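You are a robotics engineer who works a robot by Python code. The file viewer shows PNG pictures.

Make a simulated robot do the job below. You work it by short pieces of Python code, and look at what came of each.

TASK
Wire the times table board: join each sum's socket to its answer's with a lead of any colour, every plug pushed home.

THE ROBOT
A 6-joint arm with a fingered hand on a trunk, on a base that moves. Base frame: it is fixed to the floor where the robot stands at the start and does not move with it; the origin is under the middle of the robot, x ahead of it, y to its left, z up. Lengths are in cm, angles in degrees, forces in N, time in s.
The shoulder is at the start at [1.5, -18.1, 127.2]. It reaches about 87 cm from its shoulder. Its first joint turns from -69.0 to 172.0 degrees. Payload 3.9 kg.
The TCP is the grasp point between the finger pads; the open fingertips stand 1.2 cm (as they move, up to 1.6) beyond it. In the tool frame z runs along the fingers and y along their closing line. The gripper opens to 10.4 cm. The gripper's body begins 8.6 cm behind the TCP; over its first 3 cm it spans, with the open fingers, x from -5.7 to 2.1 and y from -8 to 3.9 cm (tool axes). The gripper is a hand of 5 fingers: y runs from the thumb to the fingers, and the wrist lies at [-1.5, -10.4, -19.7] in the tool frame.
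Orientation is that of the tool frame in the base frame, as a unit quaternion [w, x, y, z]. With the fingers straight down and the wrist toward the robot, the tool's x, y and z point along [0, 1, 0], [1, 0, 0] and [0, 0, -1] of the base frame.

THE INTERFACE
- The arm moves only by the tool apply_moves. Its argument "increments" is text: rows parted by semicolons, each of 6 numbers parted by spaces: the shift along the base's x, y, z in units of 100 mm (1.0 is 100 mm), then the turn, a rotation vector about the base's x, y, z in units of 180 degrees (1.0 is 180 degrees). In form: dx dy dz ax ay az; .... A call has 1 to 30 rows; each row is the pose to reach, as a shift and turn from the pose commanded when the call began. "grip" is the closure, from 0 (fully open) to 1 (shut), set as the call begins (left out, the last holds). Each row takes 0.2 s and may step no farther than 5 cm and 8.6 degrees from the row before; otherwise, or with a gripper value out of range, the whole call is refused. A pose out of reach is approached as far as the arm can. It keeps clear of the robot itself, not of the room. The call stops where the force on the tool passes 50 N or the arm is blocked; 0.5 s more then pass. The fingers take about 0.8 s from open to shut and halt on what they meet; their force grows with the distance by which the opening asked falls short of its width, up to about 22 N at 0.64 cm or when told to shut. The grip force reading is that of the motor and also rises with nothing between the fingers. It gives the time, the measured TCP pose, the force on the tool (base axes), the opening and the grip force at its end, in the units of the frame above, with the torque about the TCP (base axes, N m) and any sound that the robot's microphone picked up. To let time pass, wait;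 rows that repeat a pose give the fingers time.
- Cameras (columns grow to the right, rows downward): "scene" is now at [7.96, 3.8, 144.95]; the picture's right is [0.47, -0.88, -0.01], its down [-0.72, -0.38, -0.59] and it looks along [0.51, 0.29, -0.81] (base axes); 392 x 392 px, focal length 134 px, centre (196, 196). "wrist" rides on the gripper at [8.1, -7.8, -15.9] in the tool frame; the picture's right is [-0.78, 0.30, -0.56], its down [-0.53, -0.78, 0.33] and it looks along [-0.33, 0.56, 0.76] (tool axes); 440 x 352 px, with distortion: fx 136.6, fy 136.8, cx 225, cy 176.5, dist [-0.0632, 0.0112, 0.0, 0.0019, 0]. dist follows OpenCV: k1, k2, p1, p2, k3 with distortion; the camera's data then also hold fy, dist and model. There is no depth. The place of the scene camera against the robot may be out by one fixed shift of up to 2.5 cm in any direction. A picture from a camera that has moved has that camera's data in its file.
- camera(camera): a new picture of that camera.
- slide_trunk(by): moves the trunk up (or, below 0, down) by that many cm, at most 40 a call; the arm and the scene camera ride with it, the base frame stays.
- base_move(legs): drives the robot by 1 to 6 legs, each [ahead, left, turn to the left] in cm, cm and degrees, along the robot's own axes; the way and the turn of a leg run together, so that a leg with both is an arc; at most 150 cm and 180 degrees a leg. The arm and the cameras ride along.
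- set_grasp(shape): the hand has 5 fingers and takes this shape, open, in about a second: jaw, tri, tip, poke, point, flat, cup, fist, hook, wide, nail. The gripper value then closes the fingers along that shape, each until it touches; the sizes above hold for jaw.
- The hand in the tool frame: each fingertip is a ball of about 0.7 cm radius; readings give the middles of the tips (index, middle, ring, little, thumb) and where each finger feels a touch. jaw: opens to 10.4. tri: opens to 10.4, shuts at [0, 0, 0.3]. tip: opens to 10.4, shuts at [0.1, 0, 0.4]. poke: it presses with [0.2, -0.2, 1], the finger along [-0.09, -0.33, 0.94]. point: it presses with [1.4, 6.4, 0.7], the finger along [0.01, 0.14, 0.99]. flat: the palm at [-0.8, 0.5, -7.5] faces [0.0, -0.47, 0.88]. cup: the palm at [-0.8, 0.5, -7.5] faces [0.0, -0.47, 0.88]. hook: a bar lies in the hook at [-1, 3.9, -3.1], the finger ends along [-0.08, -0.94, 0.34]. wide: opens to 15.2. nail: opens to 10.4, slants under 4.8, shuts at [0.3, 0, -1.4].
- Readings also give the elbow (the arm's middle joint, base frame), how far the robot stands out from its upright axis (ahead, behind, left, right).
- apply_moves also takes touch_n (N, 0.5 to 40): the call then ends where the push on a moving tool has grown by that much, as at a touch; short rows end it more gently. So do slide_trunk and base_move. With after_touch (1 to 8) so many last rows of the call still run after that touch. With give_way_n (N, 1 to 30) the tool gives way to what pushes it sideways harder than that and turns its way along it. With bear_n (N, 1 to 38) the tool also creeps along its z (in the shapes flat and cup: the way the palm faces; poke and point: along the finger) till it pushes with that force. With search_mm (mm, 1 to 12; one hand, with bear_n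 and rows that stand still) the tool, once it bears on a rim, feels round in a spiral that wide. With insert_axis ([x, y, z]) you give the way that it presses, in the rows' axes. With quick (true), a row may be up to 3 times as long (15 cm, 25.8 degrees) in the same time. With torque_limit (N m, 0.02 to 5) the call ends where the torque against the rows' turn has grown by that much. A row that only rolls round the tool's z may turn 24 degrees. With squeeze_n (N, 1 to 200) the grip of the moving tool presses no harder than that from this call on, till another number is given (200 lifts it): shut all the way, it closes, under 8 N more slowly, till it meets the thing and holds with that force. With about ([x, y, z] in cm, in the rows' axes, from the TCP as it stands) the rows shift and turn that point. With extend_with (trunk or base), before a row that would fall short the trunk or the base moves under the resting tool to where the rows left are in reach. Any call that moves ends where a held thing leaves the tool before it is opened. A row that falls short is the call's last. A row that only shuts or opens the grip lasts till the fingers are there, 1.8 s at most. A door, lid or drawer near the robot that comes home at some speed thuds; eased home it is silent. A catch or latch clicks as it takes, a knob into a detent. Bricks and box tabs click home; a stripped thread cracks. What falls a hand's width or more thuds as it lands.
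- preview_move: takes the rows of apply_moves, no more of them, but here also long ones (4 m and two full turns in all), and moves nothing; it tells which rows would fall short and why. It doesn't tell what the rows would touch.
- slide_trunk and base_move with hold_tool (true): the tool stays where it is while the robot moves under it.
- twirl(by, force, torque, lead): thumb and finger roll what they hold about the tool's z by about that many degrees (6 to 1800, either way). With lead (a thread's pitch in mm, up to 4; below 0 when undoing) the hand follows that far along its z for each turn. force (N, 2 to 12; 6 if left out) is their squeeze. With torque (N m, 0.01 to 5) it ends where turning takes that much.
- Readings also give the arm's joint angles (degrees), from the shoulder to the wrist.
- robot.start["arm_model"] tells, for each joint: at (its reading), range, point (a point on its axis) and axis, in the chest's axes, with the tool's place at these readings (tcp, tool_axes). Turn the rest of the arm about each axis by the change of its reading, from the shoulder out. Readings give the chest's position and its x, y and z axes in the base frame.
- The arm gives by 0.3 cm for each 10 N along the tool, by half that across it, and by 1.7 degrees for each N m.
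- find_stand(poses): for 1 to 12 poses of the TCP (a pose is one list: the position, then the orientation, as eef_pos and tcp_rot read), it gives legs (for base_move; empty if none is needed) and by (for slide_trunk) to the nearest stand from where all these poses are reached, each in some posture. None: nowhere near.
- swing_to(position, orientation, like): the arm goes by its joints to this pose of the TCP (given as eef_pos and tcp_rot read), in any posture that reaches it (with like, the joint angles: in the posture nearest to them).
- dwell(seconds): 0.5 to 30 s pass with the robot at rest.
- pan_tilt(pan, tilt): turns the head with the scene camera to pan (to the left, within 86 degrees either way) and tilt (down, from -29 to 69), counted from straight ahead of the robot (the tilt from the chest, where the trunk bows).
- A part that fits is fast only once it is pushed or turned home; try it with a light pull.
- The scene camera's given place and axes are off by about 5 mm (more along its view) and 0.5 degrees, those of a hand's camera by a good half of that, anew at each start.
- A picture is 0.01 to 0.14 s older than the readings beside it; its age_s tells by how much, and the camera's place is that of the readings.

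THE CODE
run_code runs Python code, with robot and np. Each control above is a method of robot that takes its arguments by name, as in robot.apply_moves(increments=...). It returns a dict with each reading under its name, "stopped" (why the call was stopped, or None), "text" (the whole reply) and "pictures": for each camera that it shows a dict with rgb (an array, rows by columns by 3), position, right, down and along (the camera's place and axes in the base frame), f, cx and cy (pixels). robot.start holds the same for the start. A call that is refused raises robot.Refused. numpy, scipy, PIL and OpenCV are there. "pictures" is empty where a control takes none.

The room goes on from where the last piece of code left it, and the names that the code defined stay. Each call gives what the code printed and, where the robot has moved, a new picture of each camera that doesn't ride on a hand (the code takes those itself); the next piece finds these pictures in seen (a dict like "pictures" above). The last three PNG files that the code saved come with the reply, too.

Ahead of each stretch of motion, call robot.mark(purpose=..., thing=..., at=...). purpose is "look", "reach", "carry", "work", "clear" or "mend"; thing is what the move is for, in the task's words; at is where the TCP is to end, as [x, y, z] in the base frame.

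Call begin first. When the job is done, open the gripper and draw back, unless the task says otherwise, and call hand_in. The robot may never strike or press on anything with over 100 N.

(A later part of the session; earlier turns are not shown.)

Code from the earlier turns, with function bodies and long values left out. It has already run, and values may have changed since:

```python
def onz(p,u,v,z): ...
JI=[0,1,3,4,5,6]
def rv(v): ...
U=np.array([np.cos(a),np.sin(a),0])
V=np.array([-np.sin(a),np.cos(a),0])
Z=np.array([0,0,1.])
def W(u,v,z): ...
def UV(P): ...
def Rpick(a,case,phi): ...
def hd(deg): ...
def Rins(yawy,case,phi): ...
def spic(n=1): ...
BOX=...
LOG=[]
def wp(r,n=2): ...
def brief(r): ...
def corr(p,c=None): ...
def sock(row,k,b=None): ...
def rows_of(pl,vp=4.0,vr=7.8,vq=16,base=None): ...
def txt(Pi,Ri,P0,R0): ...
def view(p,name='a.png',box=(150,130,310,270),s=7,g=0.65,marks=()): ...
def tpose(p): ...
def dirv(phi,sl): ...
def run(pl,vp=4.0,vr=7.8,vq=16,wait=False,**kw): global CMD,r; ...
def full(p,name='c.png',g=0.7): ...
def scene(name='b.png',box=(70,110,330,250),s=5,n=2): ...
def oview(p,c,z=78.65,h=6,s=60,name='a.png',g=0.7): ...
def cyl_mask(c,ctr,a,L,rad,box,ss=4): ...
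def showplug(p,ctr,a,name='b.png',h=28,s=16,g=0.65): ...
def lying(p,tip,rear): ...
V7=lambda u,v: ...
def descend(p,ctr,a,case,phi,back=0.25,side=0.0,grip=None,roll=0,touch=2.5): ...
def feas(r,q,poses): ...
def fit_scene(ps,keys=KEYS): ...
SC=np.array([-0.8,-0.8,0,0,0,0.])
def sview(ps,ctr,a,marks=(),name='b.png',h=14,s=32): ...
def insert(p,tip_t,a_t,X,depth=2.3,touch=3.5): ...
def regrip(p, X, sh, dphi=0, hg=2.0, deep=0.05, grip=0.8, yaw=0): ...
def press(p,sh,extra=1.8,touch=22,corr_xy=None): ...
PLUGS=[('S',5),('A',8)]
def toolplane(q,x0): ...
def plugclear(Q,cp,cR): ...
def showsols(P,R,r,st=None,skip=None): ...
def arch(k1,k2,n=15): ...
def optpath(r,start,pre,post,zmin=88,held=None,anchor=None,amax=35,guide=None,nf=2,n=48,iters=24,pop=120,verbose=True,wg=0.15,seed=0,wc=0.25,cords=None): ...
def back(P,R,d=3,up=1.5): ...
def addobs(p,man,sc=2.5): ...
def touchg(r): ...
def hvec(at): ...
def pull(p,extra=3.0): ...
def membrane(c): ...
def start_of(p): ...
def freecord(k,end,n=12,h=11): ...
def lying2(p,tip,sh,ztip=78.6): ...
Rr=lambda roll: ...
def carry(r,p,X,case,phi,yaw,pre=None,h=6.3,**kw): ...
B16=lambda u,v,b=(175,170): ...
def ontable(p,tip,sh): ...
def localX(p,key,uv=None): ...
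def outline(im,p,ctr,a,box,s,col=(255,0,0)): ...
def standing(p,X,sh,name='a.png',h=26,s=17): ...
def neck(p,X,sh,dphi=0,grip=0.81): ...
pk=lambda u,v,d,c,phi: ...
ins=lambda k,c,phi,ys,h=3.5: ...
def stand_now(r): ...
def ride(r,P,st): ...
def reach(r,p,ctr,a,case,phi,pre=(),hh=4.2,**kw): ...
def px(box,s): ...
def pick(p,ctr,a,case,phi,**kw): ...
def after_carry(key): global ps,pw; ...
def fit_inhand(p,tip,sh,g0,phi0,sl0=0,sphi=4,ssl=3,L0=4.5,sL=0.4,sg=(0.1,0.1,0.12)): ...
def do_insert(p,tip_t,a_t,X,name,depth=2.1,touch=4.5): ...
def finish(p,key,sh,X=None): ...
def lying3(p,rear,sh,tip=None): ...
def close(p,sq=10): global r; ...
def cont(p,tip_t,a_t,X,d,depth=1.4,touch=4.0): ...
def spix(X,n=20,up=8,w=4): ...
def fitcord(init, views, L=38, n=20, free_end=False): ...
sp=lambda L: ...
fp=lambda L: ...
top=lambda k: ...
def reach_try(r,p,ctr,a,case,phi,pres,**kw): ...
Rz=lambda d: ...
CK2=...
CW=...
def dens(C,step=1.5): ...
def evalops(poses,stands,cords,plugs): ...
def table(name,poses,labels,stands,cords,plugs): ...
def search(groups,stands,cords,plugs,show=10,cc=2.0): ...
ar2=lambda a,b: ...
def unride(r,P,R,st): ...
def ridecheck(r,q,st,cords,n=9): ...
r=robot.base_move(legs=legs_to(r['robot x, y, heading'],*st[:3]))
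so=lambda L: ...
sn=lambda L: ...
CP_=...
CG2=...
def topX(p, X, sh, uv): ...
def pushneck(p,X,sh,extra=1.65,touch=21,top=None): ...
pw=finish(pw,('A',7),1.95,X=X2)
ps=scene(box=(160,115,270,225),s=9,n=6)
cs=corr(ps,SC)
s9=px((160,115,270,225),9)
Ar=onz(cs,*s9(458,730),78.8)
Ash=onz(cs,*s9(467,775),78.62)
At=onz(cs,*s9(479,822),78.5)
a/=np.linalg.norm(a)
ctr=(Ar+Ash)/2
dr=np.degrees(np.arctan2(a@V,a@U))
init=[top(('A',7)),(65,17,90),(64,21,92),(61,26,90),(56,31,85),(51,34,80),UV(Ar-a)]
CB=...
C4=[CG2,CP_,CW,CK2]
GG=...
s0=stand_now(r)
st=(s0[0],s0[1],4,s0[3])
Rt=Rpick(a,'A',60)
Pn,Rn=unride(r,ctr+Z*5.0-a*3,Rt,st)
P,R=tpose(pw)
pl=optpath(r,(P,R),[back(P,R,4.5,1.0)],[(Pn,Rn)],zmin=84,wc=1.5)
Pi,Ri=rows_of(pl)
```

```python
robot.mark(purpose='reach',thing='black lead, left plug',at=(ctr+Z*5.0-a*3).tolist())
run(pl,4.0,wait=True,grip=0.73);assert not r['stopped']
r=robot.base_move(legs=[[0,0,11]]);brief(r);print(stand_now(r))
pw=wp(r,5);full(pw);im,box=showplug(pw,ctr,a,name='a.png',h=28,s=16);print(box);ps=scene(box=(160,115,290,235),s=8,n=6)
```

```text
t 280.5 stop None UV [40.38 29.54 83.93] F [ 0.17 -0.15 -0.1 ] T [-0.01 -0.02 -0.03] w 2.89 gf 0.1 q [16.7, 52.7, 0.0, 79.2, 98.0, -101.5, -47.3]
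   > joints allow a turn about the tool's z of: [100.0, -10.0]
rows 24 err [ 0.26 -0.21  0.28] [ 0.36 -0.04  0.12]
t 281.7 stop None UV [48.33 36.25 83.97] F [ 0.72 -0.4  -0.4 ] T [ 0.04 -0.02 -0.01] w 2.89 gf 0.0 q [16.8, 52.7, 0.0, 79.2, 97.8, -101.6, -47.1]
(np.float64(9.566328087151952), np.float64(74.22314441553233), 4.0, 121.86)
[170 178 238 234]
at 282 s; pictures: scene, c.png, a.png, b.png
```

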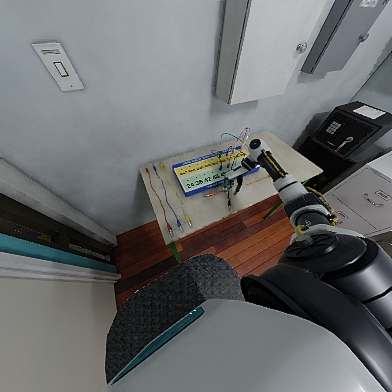

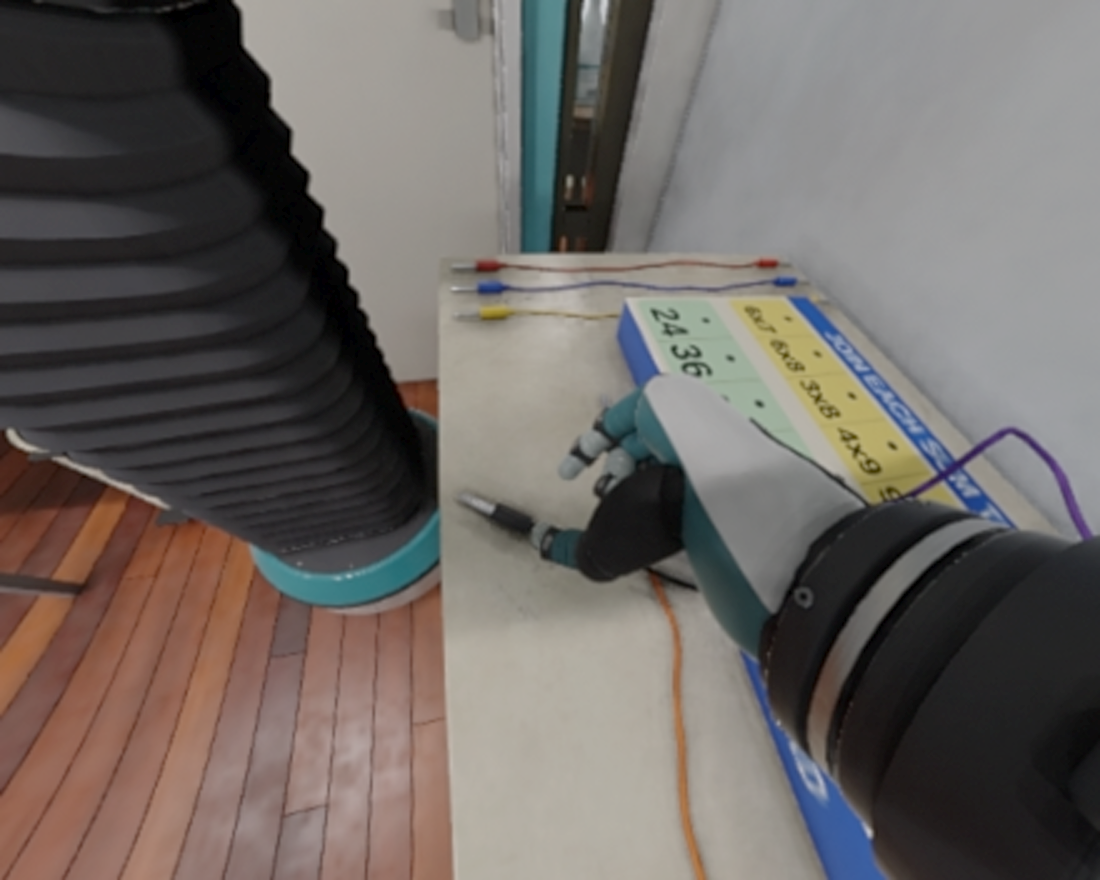

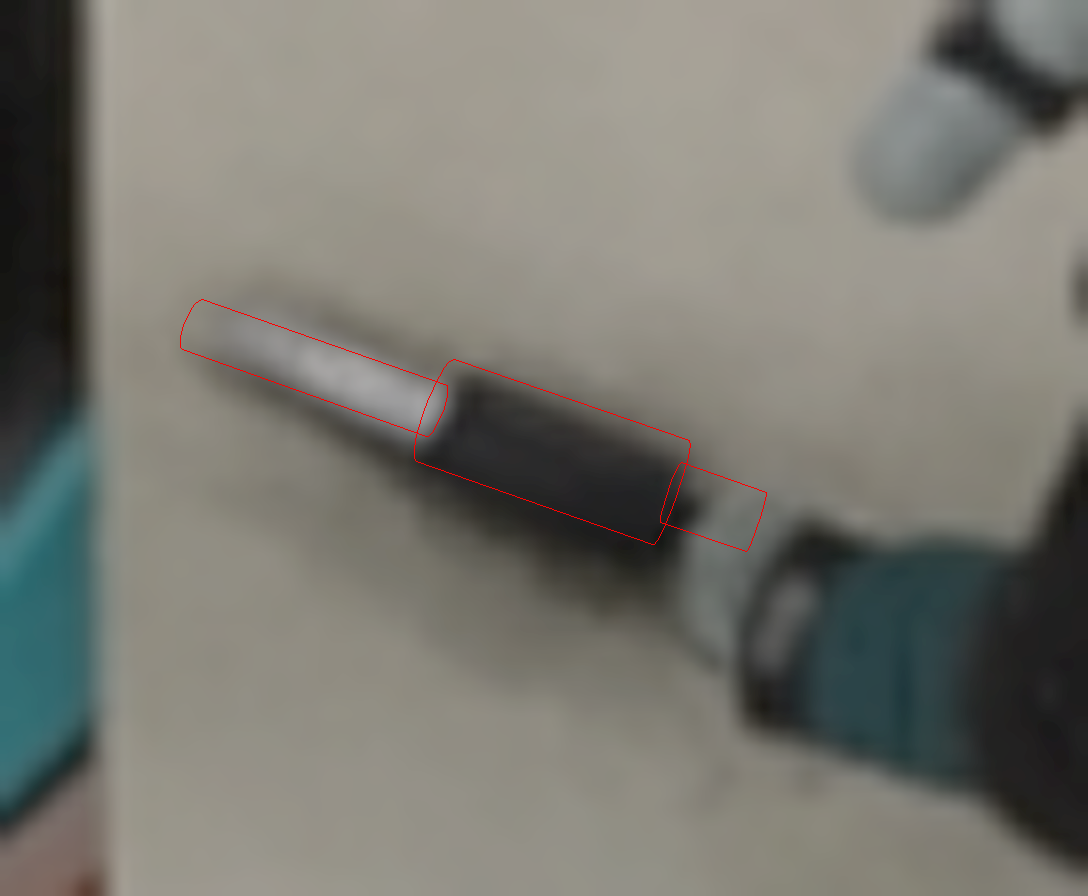

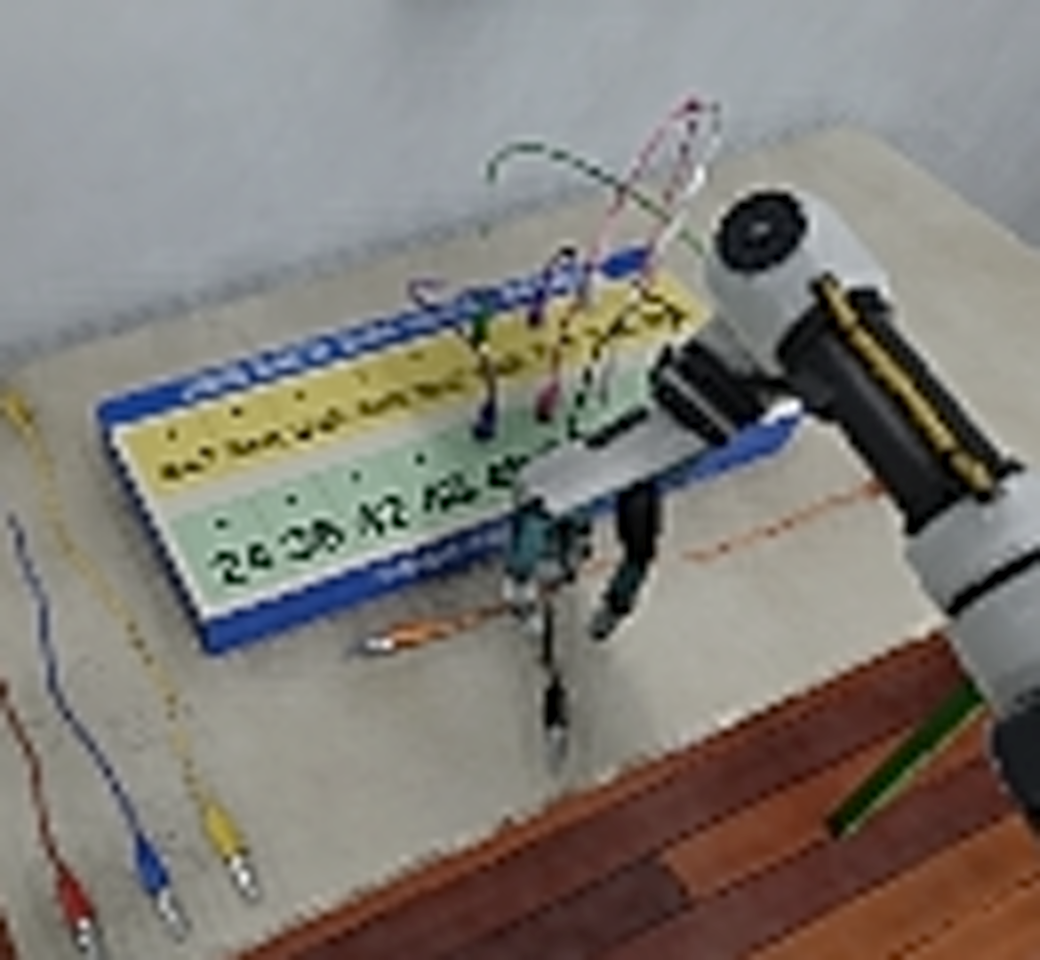

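```python
B=px(box,16);ctr,a=lying2(pw,B(203,325),B(438,418))
robot.mark(purpose='reach',thing='black lead, left plug',at=(ctr+Z*0.65).tolist())
pw,ok=pick(pw,ctr,a,'A',59)
view(pw,name='a.png',box=(175,170,245,220),s=16,g=0.7);print(ok)
```

```text
pin 2.96 ctr [45.46 37.61 78.65] dir 148.3
hand clearance 1.08 6 target [45.9  37.34 79.27]
t 285.5 stop stopped in row 15: the force on the tool changed by as much as was asked; the commanded pose now lies on the row's line, as far along as the tool got UV [45.94 37.42 79.34] F [-0.24 -0.14  0.2 ] T [-0.04 -0.02  0.01] w 2.82 gf 0.0 q [8.9, 51.8, 0.0, 81.4, 97.6, -94.4, -48.2]
   > touch: [-, -, -, -, [-0.6, -2.47, 1.19]]
   > joints allow a turn about the tool's z of: [110.0, -20.0]
   > stopped in row 15: the force on the tool changed by as much as was asked; the commanded pose now lies on the row's line, as far along as the tool got
down at [45.89 37.38 79.25] off [-0.01  0.04 -0.02]
t 287.1 stop None UV [45.92 37.38 79.31] F [-0.73 -0.01  0.6 ] T [-0.02  0.01  0.01] w 0.84 gf 3.8 q [9.0, 51.8, 0.0, 81.3, 97.6, -94.5, -48.3]
   > mean force: [0.11, -0.17, 1.35]
   > touch: [[-0.02, 0.58, 0.52], -, -, -, [-0.05, -0.8, 0.52]]
   > joints allow a turn about the tool's z of: [110.0, -20.0]
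[[0.13, 1.01, 0.37], [-0.9, -0.33, -5.19], [-2.54, -0.74, -5.97], [-3.59, -0.68, -6.59], [0.05, -1.32, 0.26]]
g [-0.04 -0.11  0.52]
True
at 287 s; pictures: scene, a.png
```

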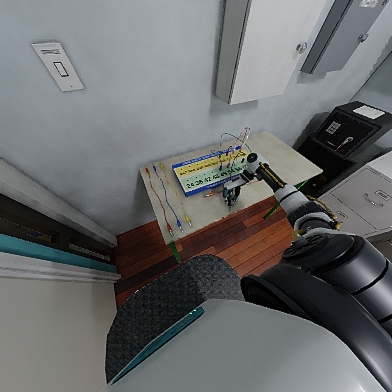

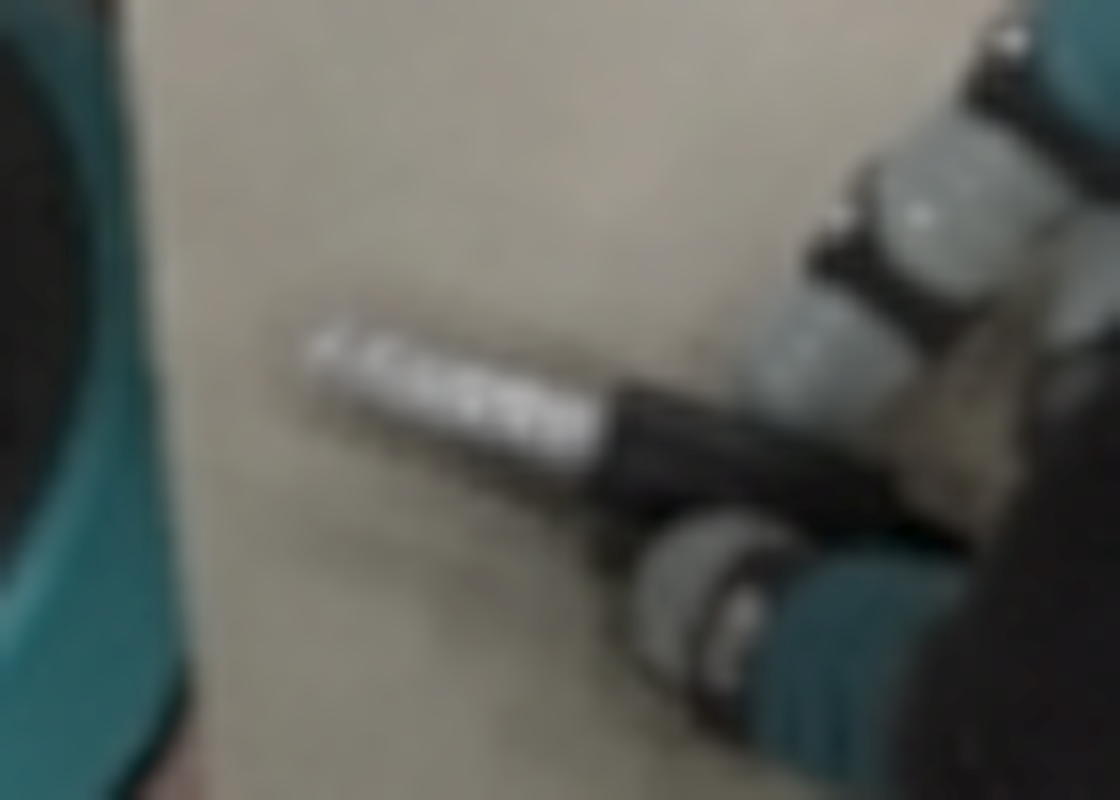

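```python
A_,B_=ontable(pw,B16(298,345),B16(606,440))
def carry2(r,p,X,case,phi,yaw,pre=None,h=6.3,d=4,up=1.0,**kw):
    P,R=tpose(p);at=dirv(phi if case=='A' else -phi,0);Rt=Rins(yaw,case,phi);Pt=X+Z*h-Rt[:,2]*0.5*np.array([1,1,0])
    if pre is None: pre=[(P+Z*3,R)]
    pl=optpath(r,(P,R),pre,[back(Pt,Rt,d,up),(Pt,Rt)],held=at*4.6+[0,0,0.5],**kw)
    pl['ok']&=feas(r,pl['Q'][-1],[(Pt-Z*3.6,Rt)])
    if pl['ok']:
        Pi,Ri=rows_of(pl,3);Pi=Pi[:29];Ri=Ri[:29];t_=robot.preview_move(increments=txt(Pi,Ri,P,R))['text'];print(t_.split('\n')[0][:300]);pl['ok']=t_.startswith('every row')
    tips=np.array([UV(P_+R_@(at*4.6+[0,0,0.5])) for P_,R_ in zip(pl['P'],pl['R'])]);print('    tip',' '.join('(%.0f %.0f %.1f)'%tuple(x) for x in tips[::7]))
    return pl
S4=sock('S',4);CORDS=[CG2,dens(CP_,1),CW,CK2]
pl=carry2(r,pw,S4,'A',57,22,zmin=84.5,wc=1.0,d=4.5,up=0.8,h=6.2);print(np.round(pl['Q'][::9][:,JI]))
```

```text
on table: tip [ 3.91 -0.04  3.03] sh [1.29 0.03 1.43] phi 58.7 slope -1.2 len 3.07
ok True cost 24.3 marg 19 det -21.8..-15.5 hand 1.0 arm 8.7 rows 17 end [ 27.  17.  77. -18. -46. -32.]
    hand table 1.0 step 0 part 5
    hand board 3.4 step 0 part 7
    (46 37 79.2) (46 37 82.3) (48 39 83.9) (51 39 86.1) (55 39 88.5) (58 38 89.6) (61 38 90.7) (64 39 92.2) (66 38 93.4) (68 37 93.6) (71 36 93.0) (73 36 91.1) (74 35 89.2)
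    plugs [10.5 10.6  9.6  8.5  7.7  7.8  6.6  6.9  5.8  5.4  6.   5.7] 
    cords [11.2 11.3 10.3  9.2  8.2  7.1  7.1  6.4  4.7  2.7  1.1  1.3]
   [ 26.  16.  72. -22. -40. -28.] e 0.00 marg 39 det -18.4 hand 2.0 arm 4.8
every row is in reach
    tip (42 40 78.6) (42 40 81.6) (43 41 82.9) (47 41 84.4) (51 40 86.0) (54 40 86.6) (58 40 87.0) (62 40 88.0) (65 39 88.9) (68 38 88.8) (71 36 88.1) (73 36 86.3) (74 34 84.3)
[[ 10.  51.  80.  97. -95. -49.]
 [  9.  56.  86. 101. -94. -45.]
 [ 13.  54.  92.  93. -95. -42.]
 [ 19.  50.  98.  79. -96. -39.]
 [ 22.  45. 102.  63. -96. -38.]
 [ 24.  36. 105.  42. -93. -36.]
 [ 25.  27. 107.  21. -88. -35.]
 [ 25.  20. 102.   2. -77. -34.]
 [ 25.  14.  93. -16. -61. -33.]
 [ 25.  12.  84. -22. -50. -32.]]
at 287 s; pictures: scene
```

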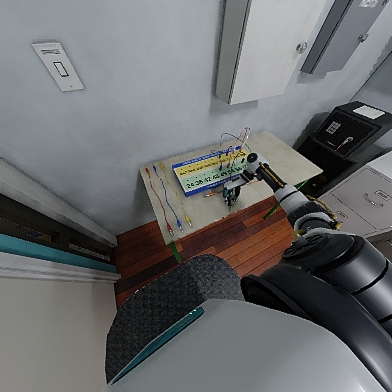

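```python
robot.mark(purpose='carry',thing='black lead, second plug to socket 9x7',at=pl['P'][-1].tolist())
run(pl,3.0);after_carry(('S',4));ps=scene(box=(160,115,290,235),s=8,n=4)
```

```text
t 291.2 stop None UV [74.75 31.91 89.22] F [ 0.41 -0.42 -0.5 ] T [ 0.01 -0.01  0.  ] w 0.97 gf 4.7 q [27.4, 16.4, 0.0, 78.4, -17.7, -47.1, -32.4]
   > touch: [[0.06, 0.59, 0.5], -, -, -, [0.01, -0.68, 0.52]]
   > joints allow a turn about the tool's z of: [110.0, -100.0]
rows 18 err [ 0.06  0.11 -0.01] [0.22 0.38 0.19]
[[0.13, 1.01, 0.37], [-0.83, -0.32, -5.79], [-2.49, -0.45, -6.45], [-3.7, -0.46, -7.0], [0.05, -1.32, 0.26]] [ 0.03 -0.05  0.51]
at 292 s; pictures: scene, a.png, c.png, b.png
```

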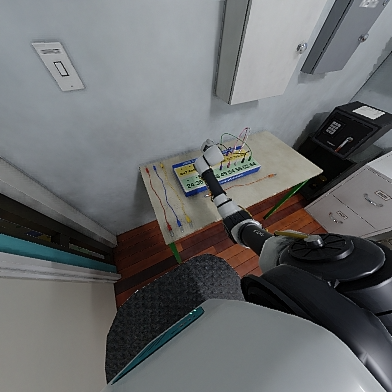

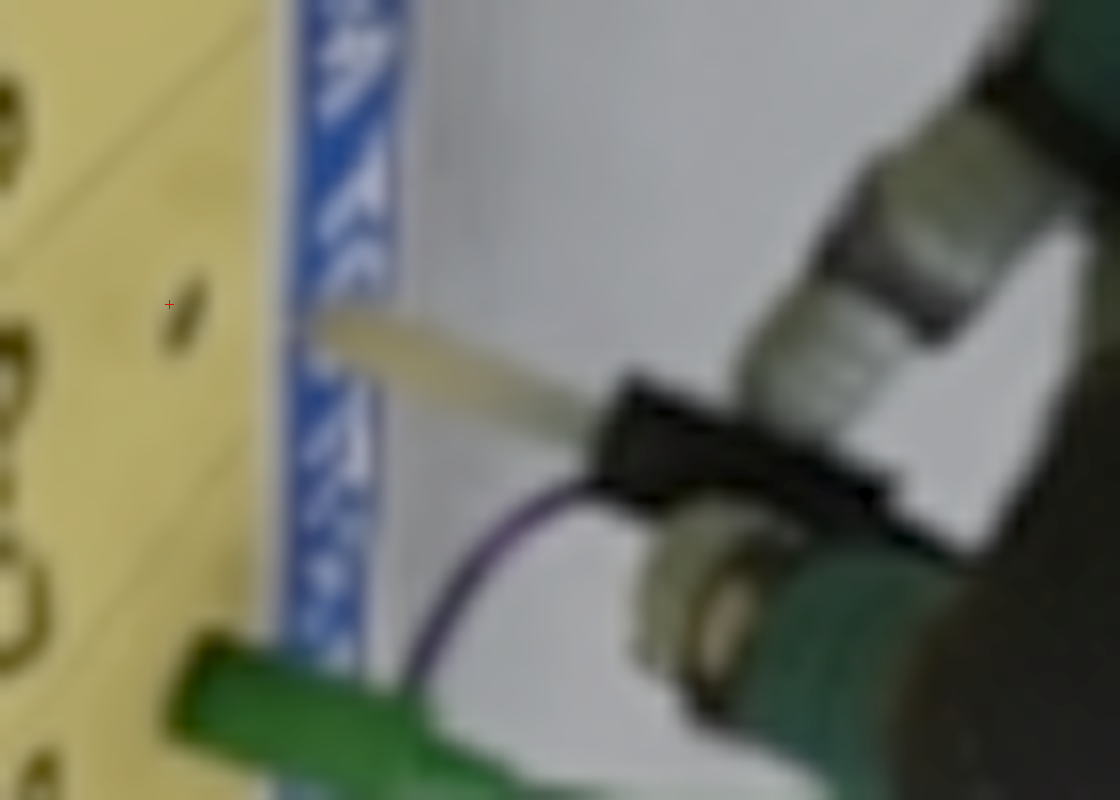

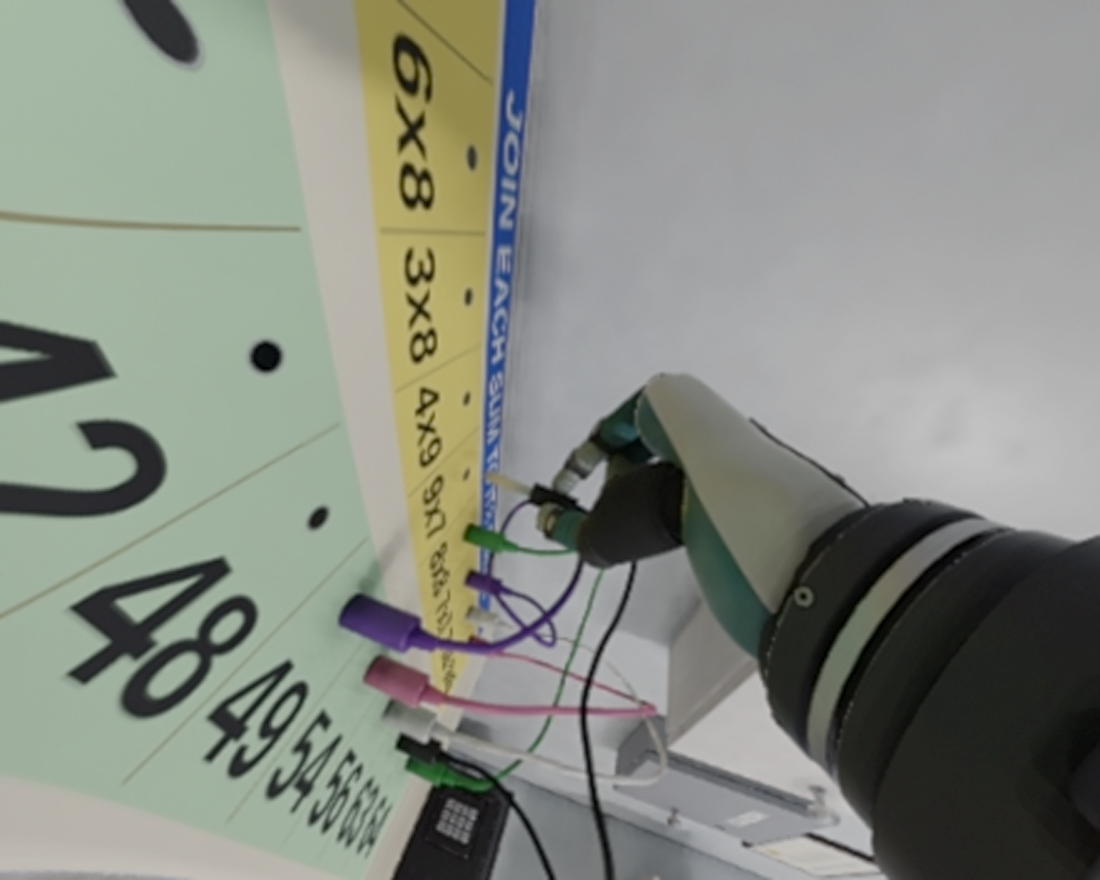

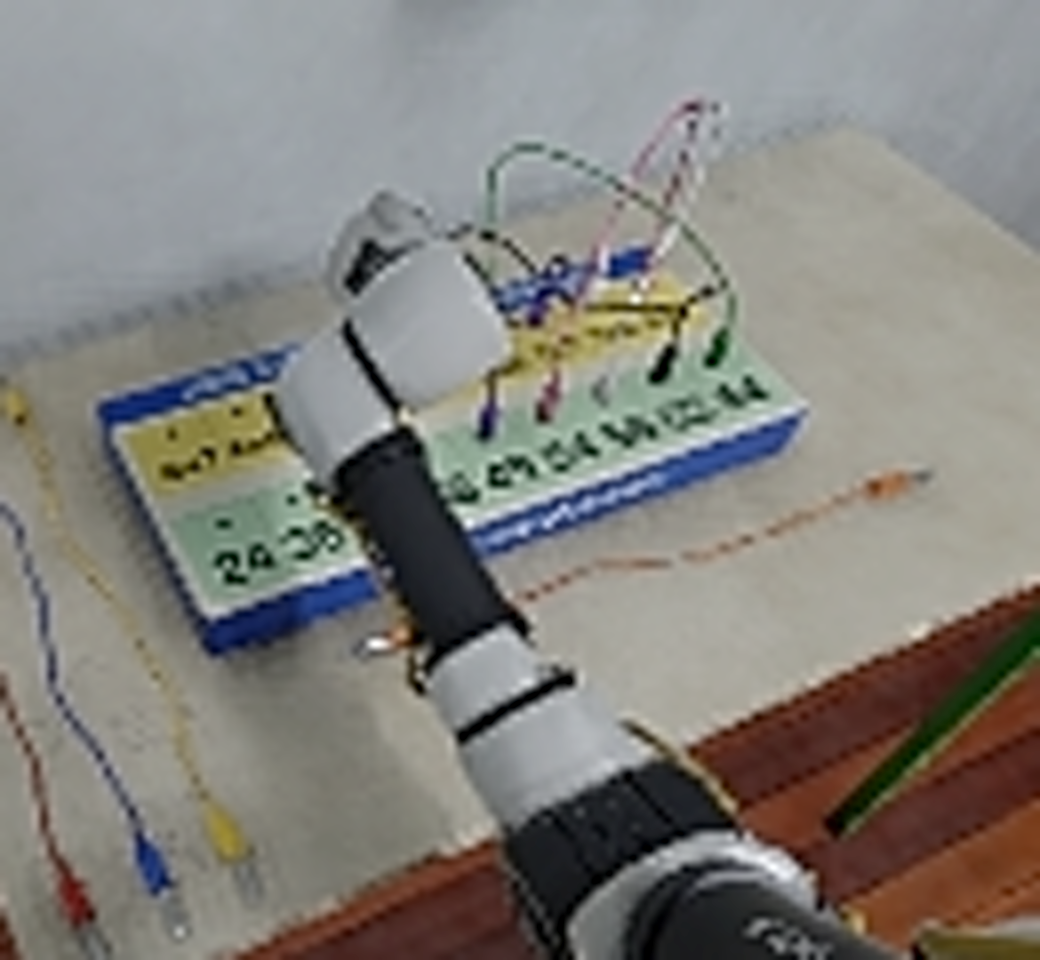

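```python
tip_t,a_t=fit_inhand(pw,B16(306,326),B16(606,437),touchg(r),58.7,sl0=0,sphi=3,ssl=2.5)
X=localX(pw,('S',4),B16(184,317))
pw=do_insert(pw,tip_t,a_t,X,'black lead, second plug into socket 9x7',depth=1.45,touch=4.0)
```

```text
g [ 0.04 -0.05  0.51] phi 60.1 slope 1.2 L 4.54 tip [3.97 0.04 2.76] sd [0.07 0.09 0.17] res [ 0.08  0.25 -0.07 -0.25  0.04 -0.04 -0.03  0.48  0.47  0.09]
socket off [-0.   -0.1   0.16]
   [ 27.  16.  76. -23. -43. -31.] e 0.00 marg 39 det -19.4 hand 4.1 arm 7.1
   [ 26.  15.  72. -25. -39. -28.] e 0.00 marg 38 det -18.2 hand 1.8 arm 4.5
t 295.3 stop stopped in row 13: the force on the tool changed by as much as was asked; the commanded pose now lies on the row's line, as far along as the tool got UV [74.75 31.81 86.73] F [0.62 0.77 2.4 ] T [-0.02  0.01  0.05] w 0.96 gf 8.4 q [26.1, 15.1, 0.0, 72.8, -25.7, -40.2, -28.2]
   > touch: [[0.12, 0.51, 0.44], -, -, -, [0.04, -0.75, 0.48]]
   > joints allow a turn about the tool's z of: [10.0, -100.0]
   > stopped in row 13: the force on the tool changed by as much as was asked; the commanded pose now lies on the row's line, as far along as the tool got
tip - socket [-0.07  0.09 -1.07]
at 295 s; pictures: scene, a.png
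```

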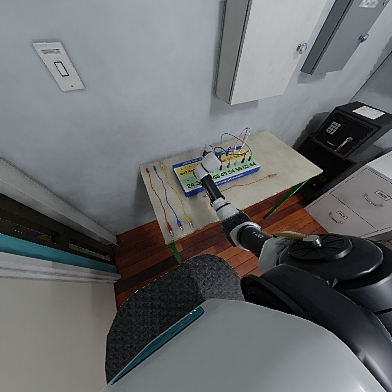

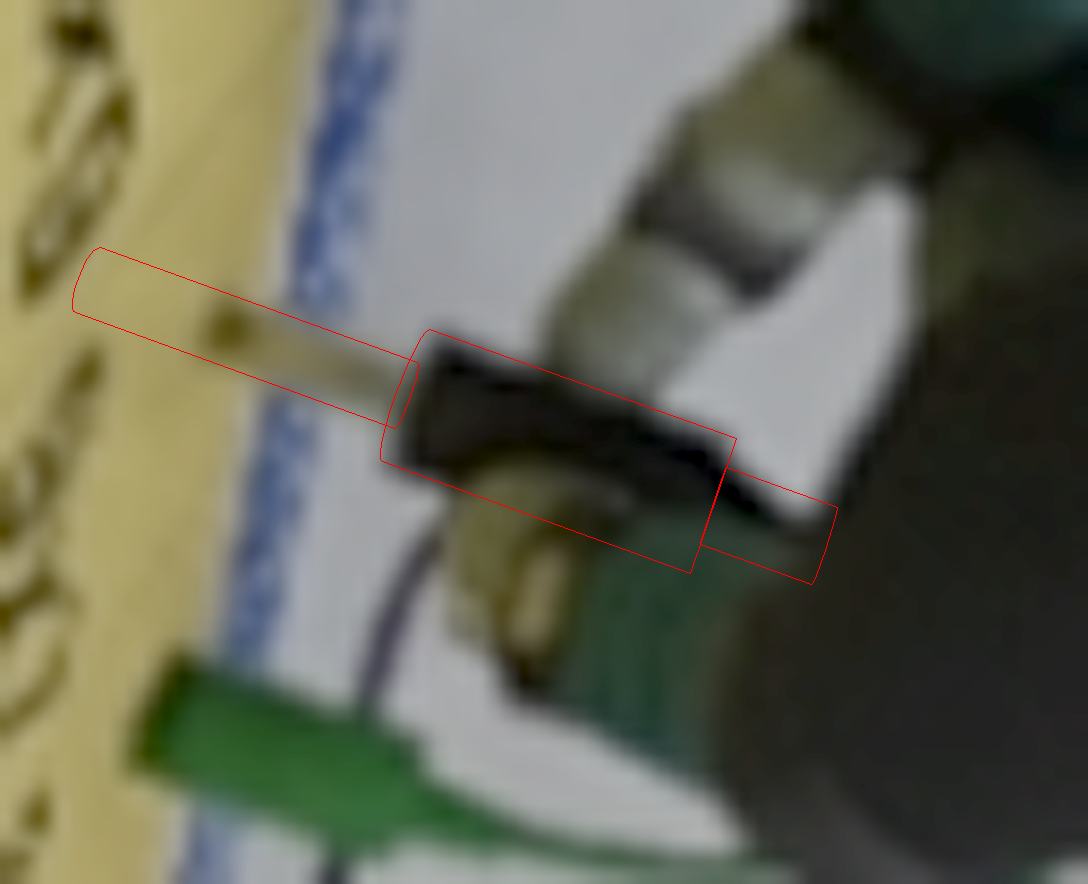

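```python
X=S4-V*0.05
pw=neck(pw,X,1.88);im,box=standing(pw,X,1.88,h=26,s=17);print(box,r['fingertips'][0],r['fingertips'][4])
```

```text
t 297.0 stop None UV [74.98 31.49 88.33] F [0.35 0.53 0.6 ] T [ 0.02 -0.01  0.  ] w 2.0 gf 0.0 q [27.0, 15.7, 0.0, 75.0, -23.4, -42.7, -30.6]
   > joints allow a turn about the tool's z of: [100.0, -100.0]
pinch point - socket [ 0.19 -0.13  5.28]
[178 170 242 222] [-0.02, 1.72, 0.43] [0.02, -1.79, 0.28]
at 297 s; pictures: scene, a.png
```

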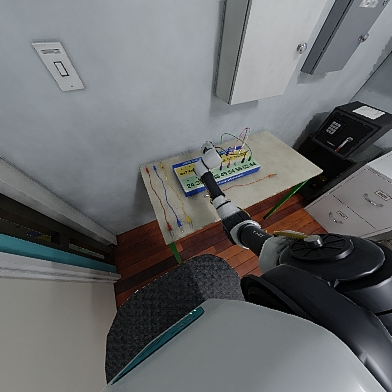

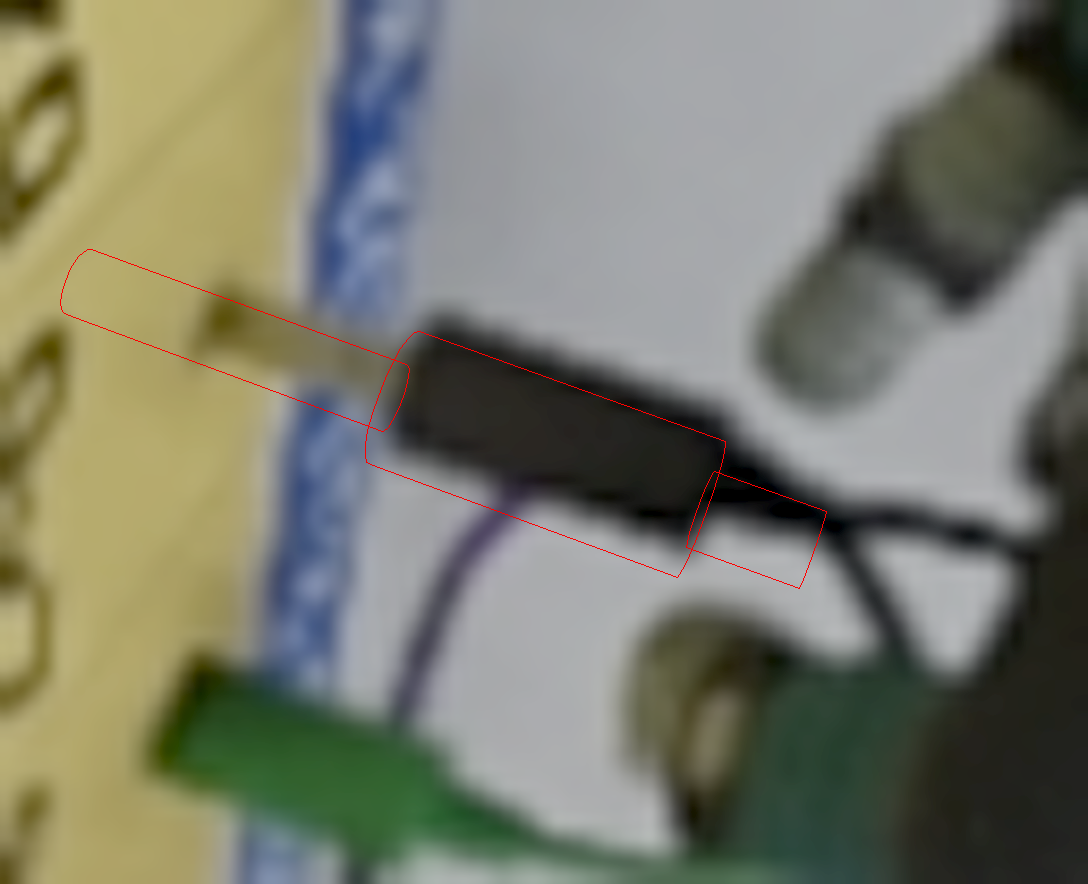

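```python
robot.mark(purpose='work',thing='black lead, push second plug home in socket 9x7',at=(S4+Z*3.4).tolist())
pw=finish(pw,('S',4),1.88,X=X+U*0.1-V*0.02);full(pw);ps=scene(box=(160,115,290,235),s=8,n=4)
```

```text
t 300.1 stop None UV [74.95 31.59 86.22] F [-0.27 -1.38 17.2 ] T [-0.01 -0.1  -0.02] w 0.29 gf 10.2 q [26.4, 15.1, 0.0, 70.2, -28.0, -37.3, -26.0]
   > touch: [[0.27, 0.49, 0.44], -, -, -, [0.03, -0.68, 0.33]]
   > joints allow a turn about the tool's z of: [10.0, -90.0]
   > heard: snap
pinch point - socket [0.08 0.09 3.22]
t 301.2 stop None UV [74.97 31.58 86.69] F [ 1.23 -1.99  0.6 ] T [ 0.02 -0.01 -0.01] w 0.27 gf 4.7 q [26.4, 15.3, 0.0, 72.6, -25.0, -40.3, -28.7]
   > touch: [[0.34, 0.28, 0.5], -, -, -, [0.17, -0.49, 0.27]]
   > joints allow a turn about the tool's z of: [10.0, -90.0]
TCP [74.96 31.71 86.7 ]
HOME ('S', 4)
at 301 s; pictures: scene, a.png, c.png, b.png
```

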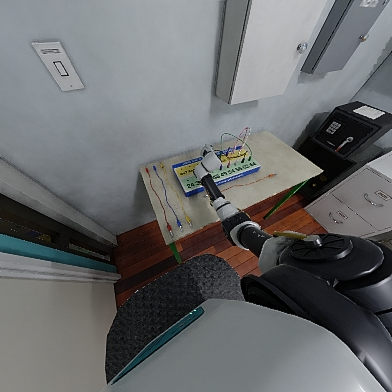

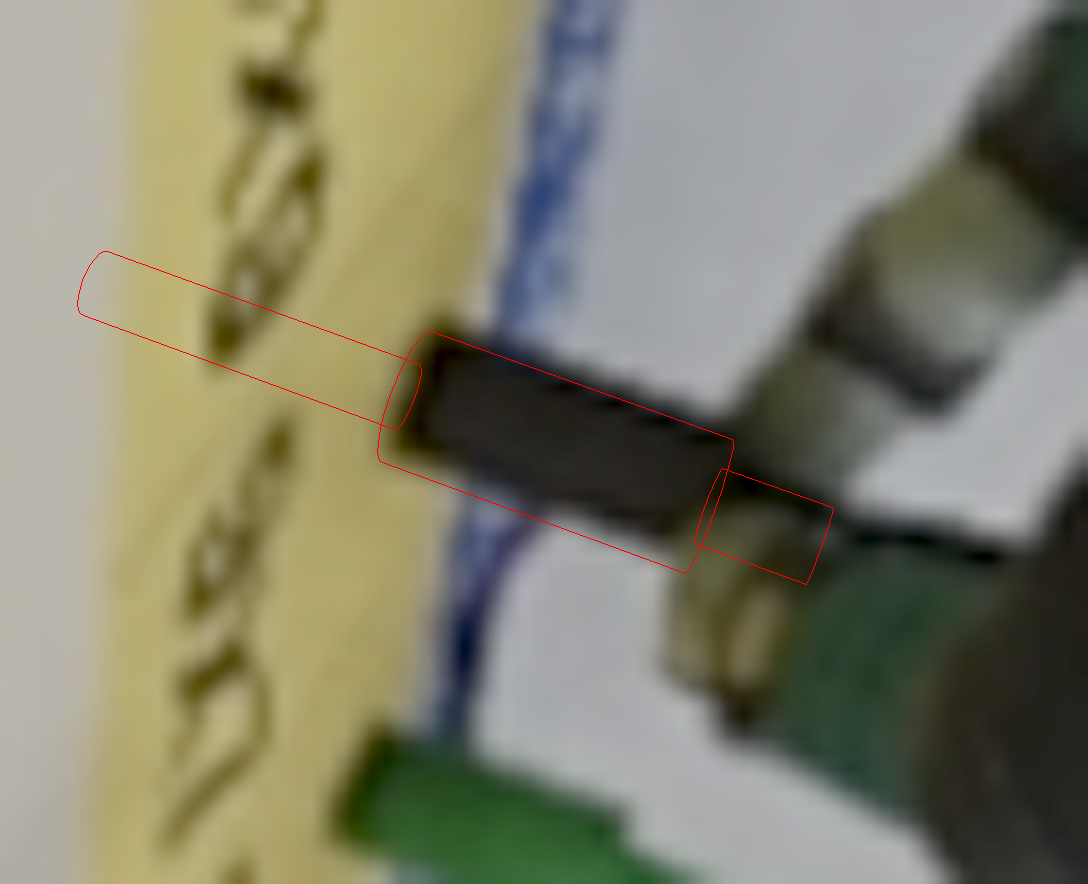

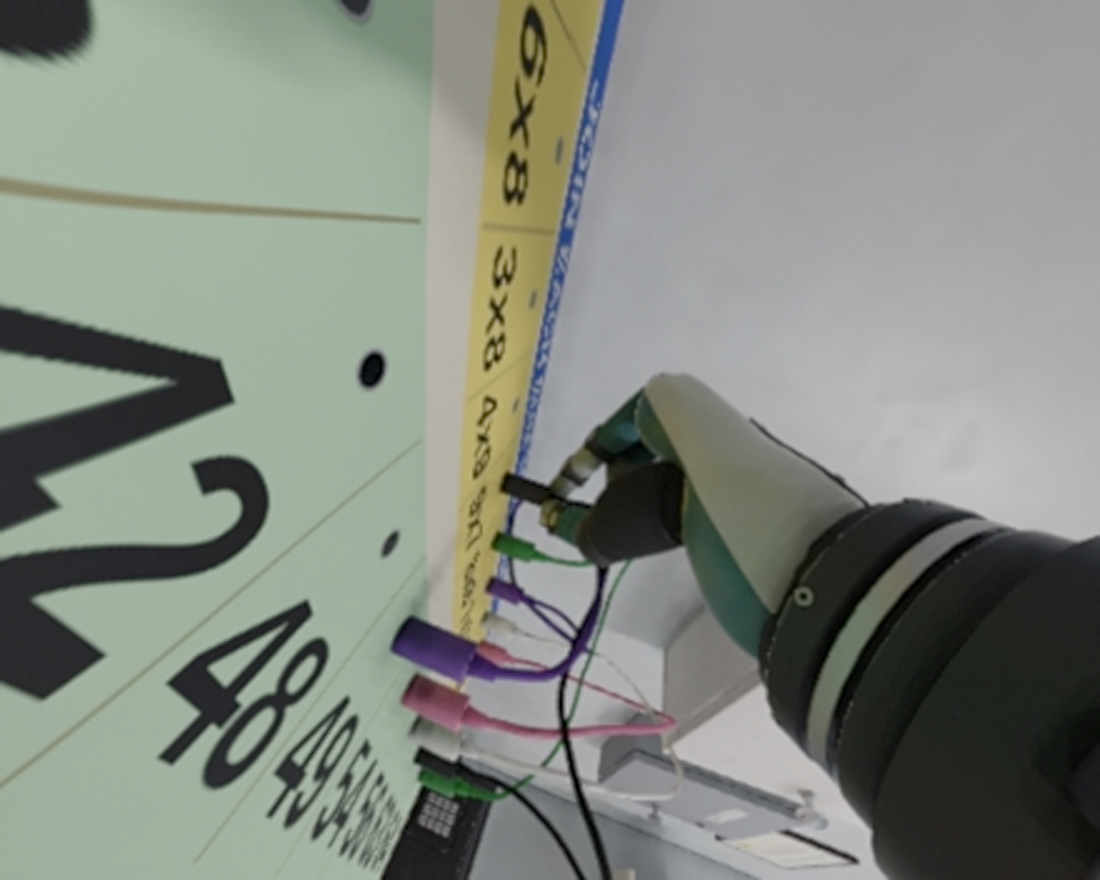

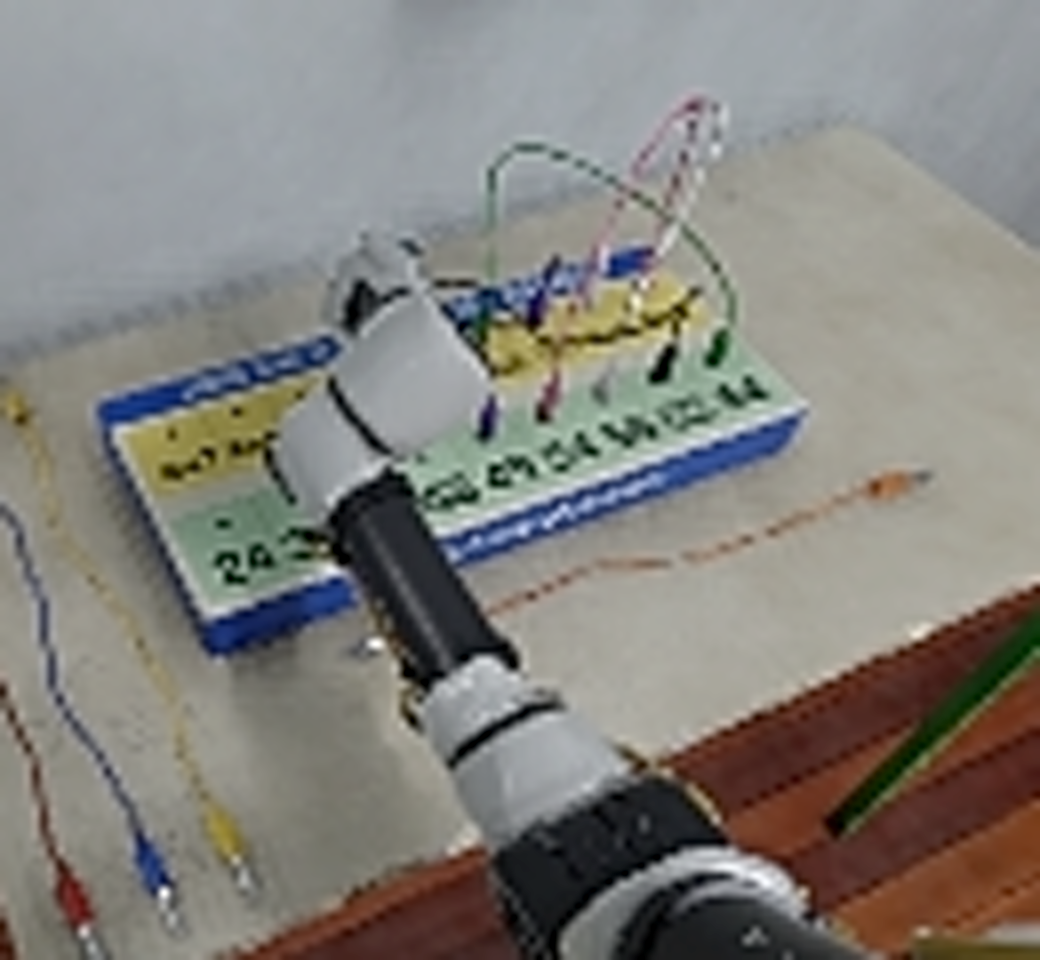

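```python
ps=spic(8);fit_scene(ps);cs=corr(ps,SC);s8=px((160,115,290,235),8)
print('top edge',[UV(onz(cs,*s8(*q),83)) for q in ((207,620),(808,410))],'bottom',[UV(onz(cs,*s8(*q),78)) for q in ((212,653),(795,441))])
for p in LOG[::-1]:
    if p['tips'][0][1]>2.0: print(p['tips']);break
for p in LOG[::-1]:
    if 1.6<p['tips'][0][1]<1.9: print(p['tips']);break
pp=[p for p in LOG if abs(UV(tpose(p)[0])[1]-36.2)<0.6 and abs(tpose(p)[0][2]-84)<0.6][-1];c=corr(pp)
print('wrist: top edge',[UV(onz(c,*q,83)) for q in fp([(626,300),(645,345),(660,378)])],'bottom',[UV(onz(c,*q,78)) for q in fp([(617,335),(636,385),(745,660),(825,870)])])
pq=[p for p in LOG if abs(UV(tpose(p)[0])[1]-26.4)<0.4 and abs(tpose(p)[0][2]-89.4)<0.5 and UV(tpose(p)[0])[0]<66][-1];c=corr(pq)
view(pq,name='a.png',box=(185,75,245,125),s=16,g=0.8,marks=[W(54.8,43.8,78.62),W(54.8,48.2,78.62),W(58.5,44,78),W(58.5,44,83),W(58.7,56,78)])
```

```text
scene cal [-0.94 -0.42  0.34  0.   -0.06  0.24] 5 0.1349071957682484
top edge [array([58.68, 56.72, 83.  ]), array([57.14,  7.47, 83.  ])] bottom [array([59.38, 56.29, 78.  ]), array([58.08,  5.29, 78.  ])]
[[-0.01, 2.12, 0.41], [-0.89, -0.41, -4.71], [-2.51, -0.68, -5.49], [-3.56, -0.77, -6.17], [-0.04, -2.18, 0.22]]
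[[-0.02, 1.72, 0.43], [-0.97, -0.4, -4.84], [-2.54, -0.59, -5.63], [-3.74, -0.68, -6.26], [0.02, -1.79, 0.28]]
wrist: top edge [array([58.89, 56.1 , 83.  ]), array([58.54, 49.53, 83.  ]), array([58.43, 45.58, 83.  ])] bottom [array([59.41, 57.  , 78.  ]), array([59.11, 49.46, 78.  ]), array([58.77, 25.82, 78.  ]), array([58.51, 16.36, 78.  ])]
at 301 s; pictures: a.png
```

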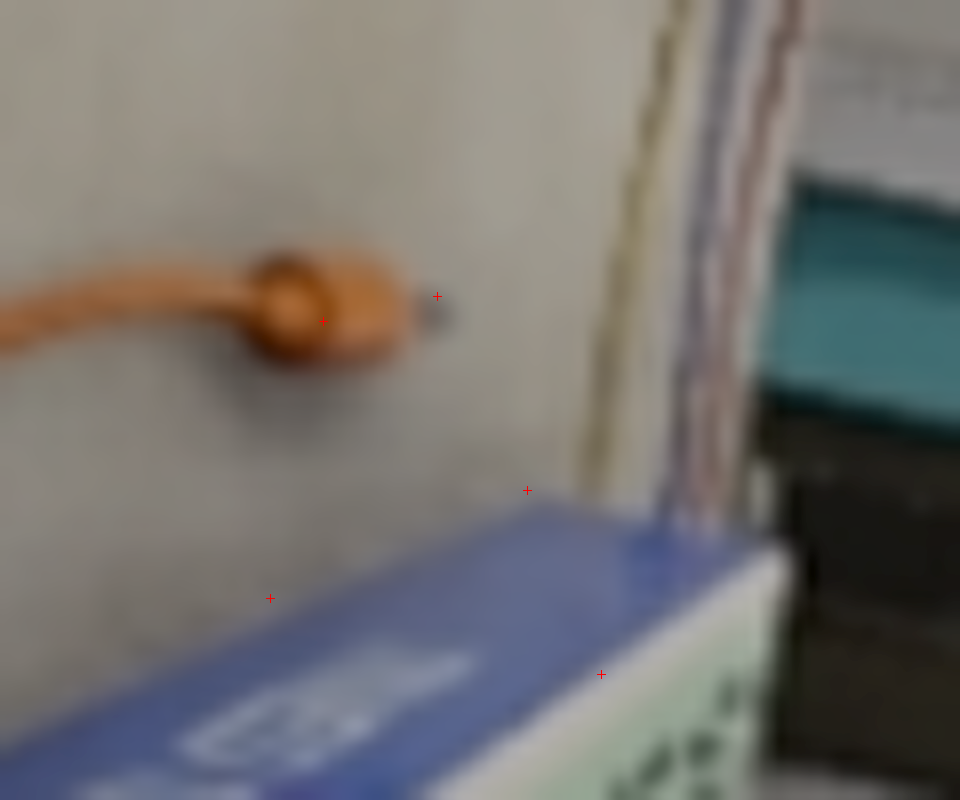

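```python
CB=fitcord([top(('S',4)),(75,31,91),(72,29,93),(66,26,92),(61,21,92),(59,15,93),(62,14,91),top(('A',7))],[(cs,[s8(*q) for q in [(450,283),(490,290),(520,325),(555,345),(620,333),(665,315),(697,292),(683,320),(672,348)]]),(corr(pw),fp([(580,505),(612,530),(600,600),(565,680),(570,750),(605,875),(650,1000),(620,960),(580,875),(520,790),(455,765)]))]);print(np.round(CB[::2]).astype(int).tolist())
BOX['board']=[58.4,80.0,6.8,56.5,70,83.0]
CORDS=[CG2,CP_,CW,CK2,CB];ctr=W(54.9,43.8,78.65);a=hd(90)
P,R=tpose(pw);pl=reach(r,pw,ctr-U*0.7,hd(86),'A',58,pre=[back(P,R,4.5,1.2)],hh=4.6,wc=1.0,zmin=85);print(np.round(pl['Q'][::9][:,JI]))
```

```text
cost 88.6
[[75, 31, 87], [75, 31, 90], [72, 29, 90], [69, 28, 90], [65, 26, 91], [63, 23, 94], [62, 20, 95], [62, 17, 95], [64, 15, 92], [66, 15, 89]]
Traceback (most recent call last):
  File "code155", line 4, in <module>
    P,R=tpose(pw);pl=reach(r,pw,ctr-U*0.7,hd(86),'A',58,pre=[back(P,R,4.5,1.2)],hh=4.6,wc=1.0,zmin=85);print(np.round(pl['Q'][::9][:,JI]))
                     ~~~~~^^^^^^^^^^^^^^^^^^^^^^^^^^^^^^^^^^^^^^^^^^^^^^^^^^^^^^^^^^^^^^^^^^^^^^^^^^^^
  File "code88", line 5, in reach
    pl=optpath(r,(P,R),list(pre),[(Pt+Z*2.5,Rt),(Pt,Rt)],**kw)
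  File "code55", line 11, in optpath
    for P,R in post: Qb.append(ikpose(r,P,R,(Qa+Qb)[-1]))
                               ~~~~~~^^^^^^^^^^^^^^^^^^^
  File "code41", line 8, in ikpose
    if not ss: raise ValueError('no IK for %s'%UV(P))
               ^^^^^^^^^^^^^^^^^^^^^^^^^^^^^^^^^^^^^^
ValueError: no IK for [53.99 40.81 85.75]
at 301 s; pictures: none, as the robot has not moved
```

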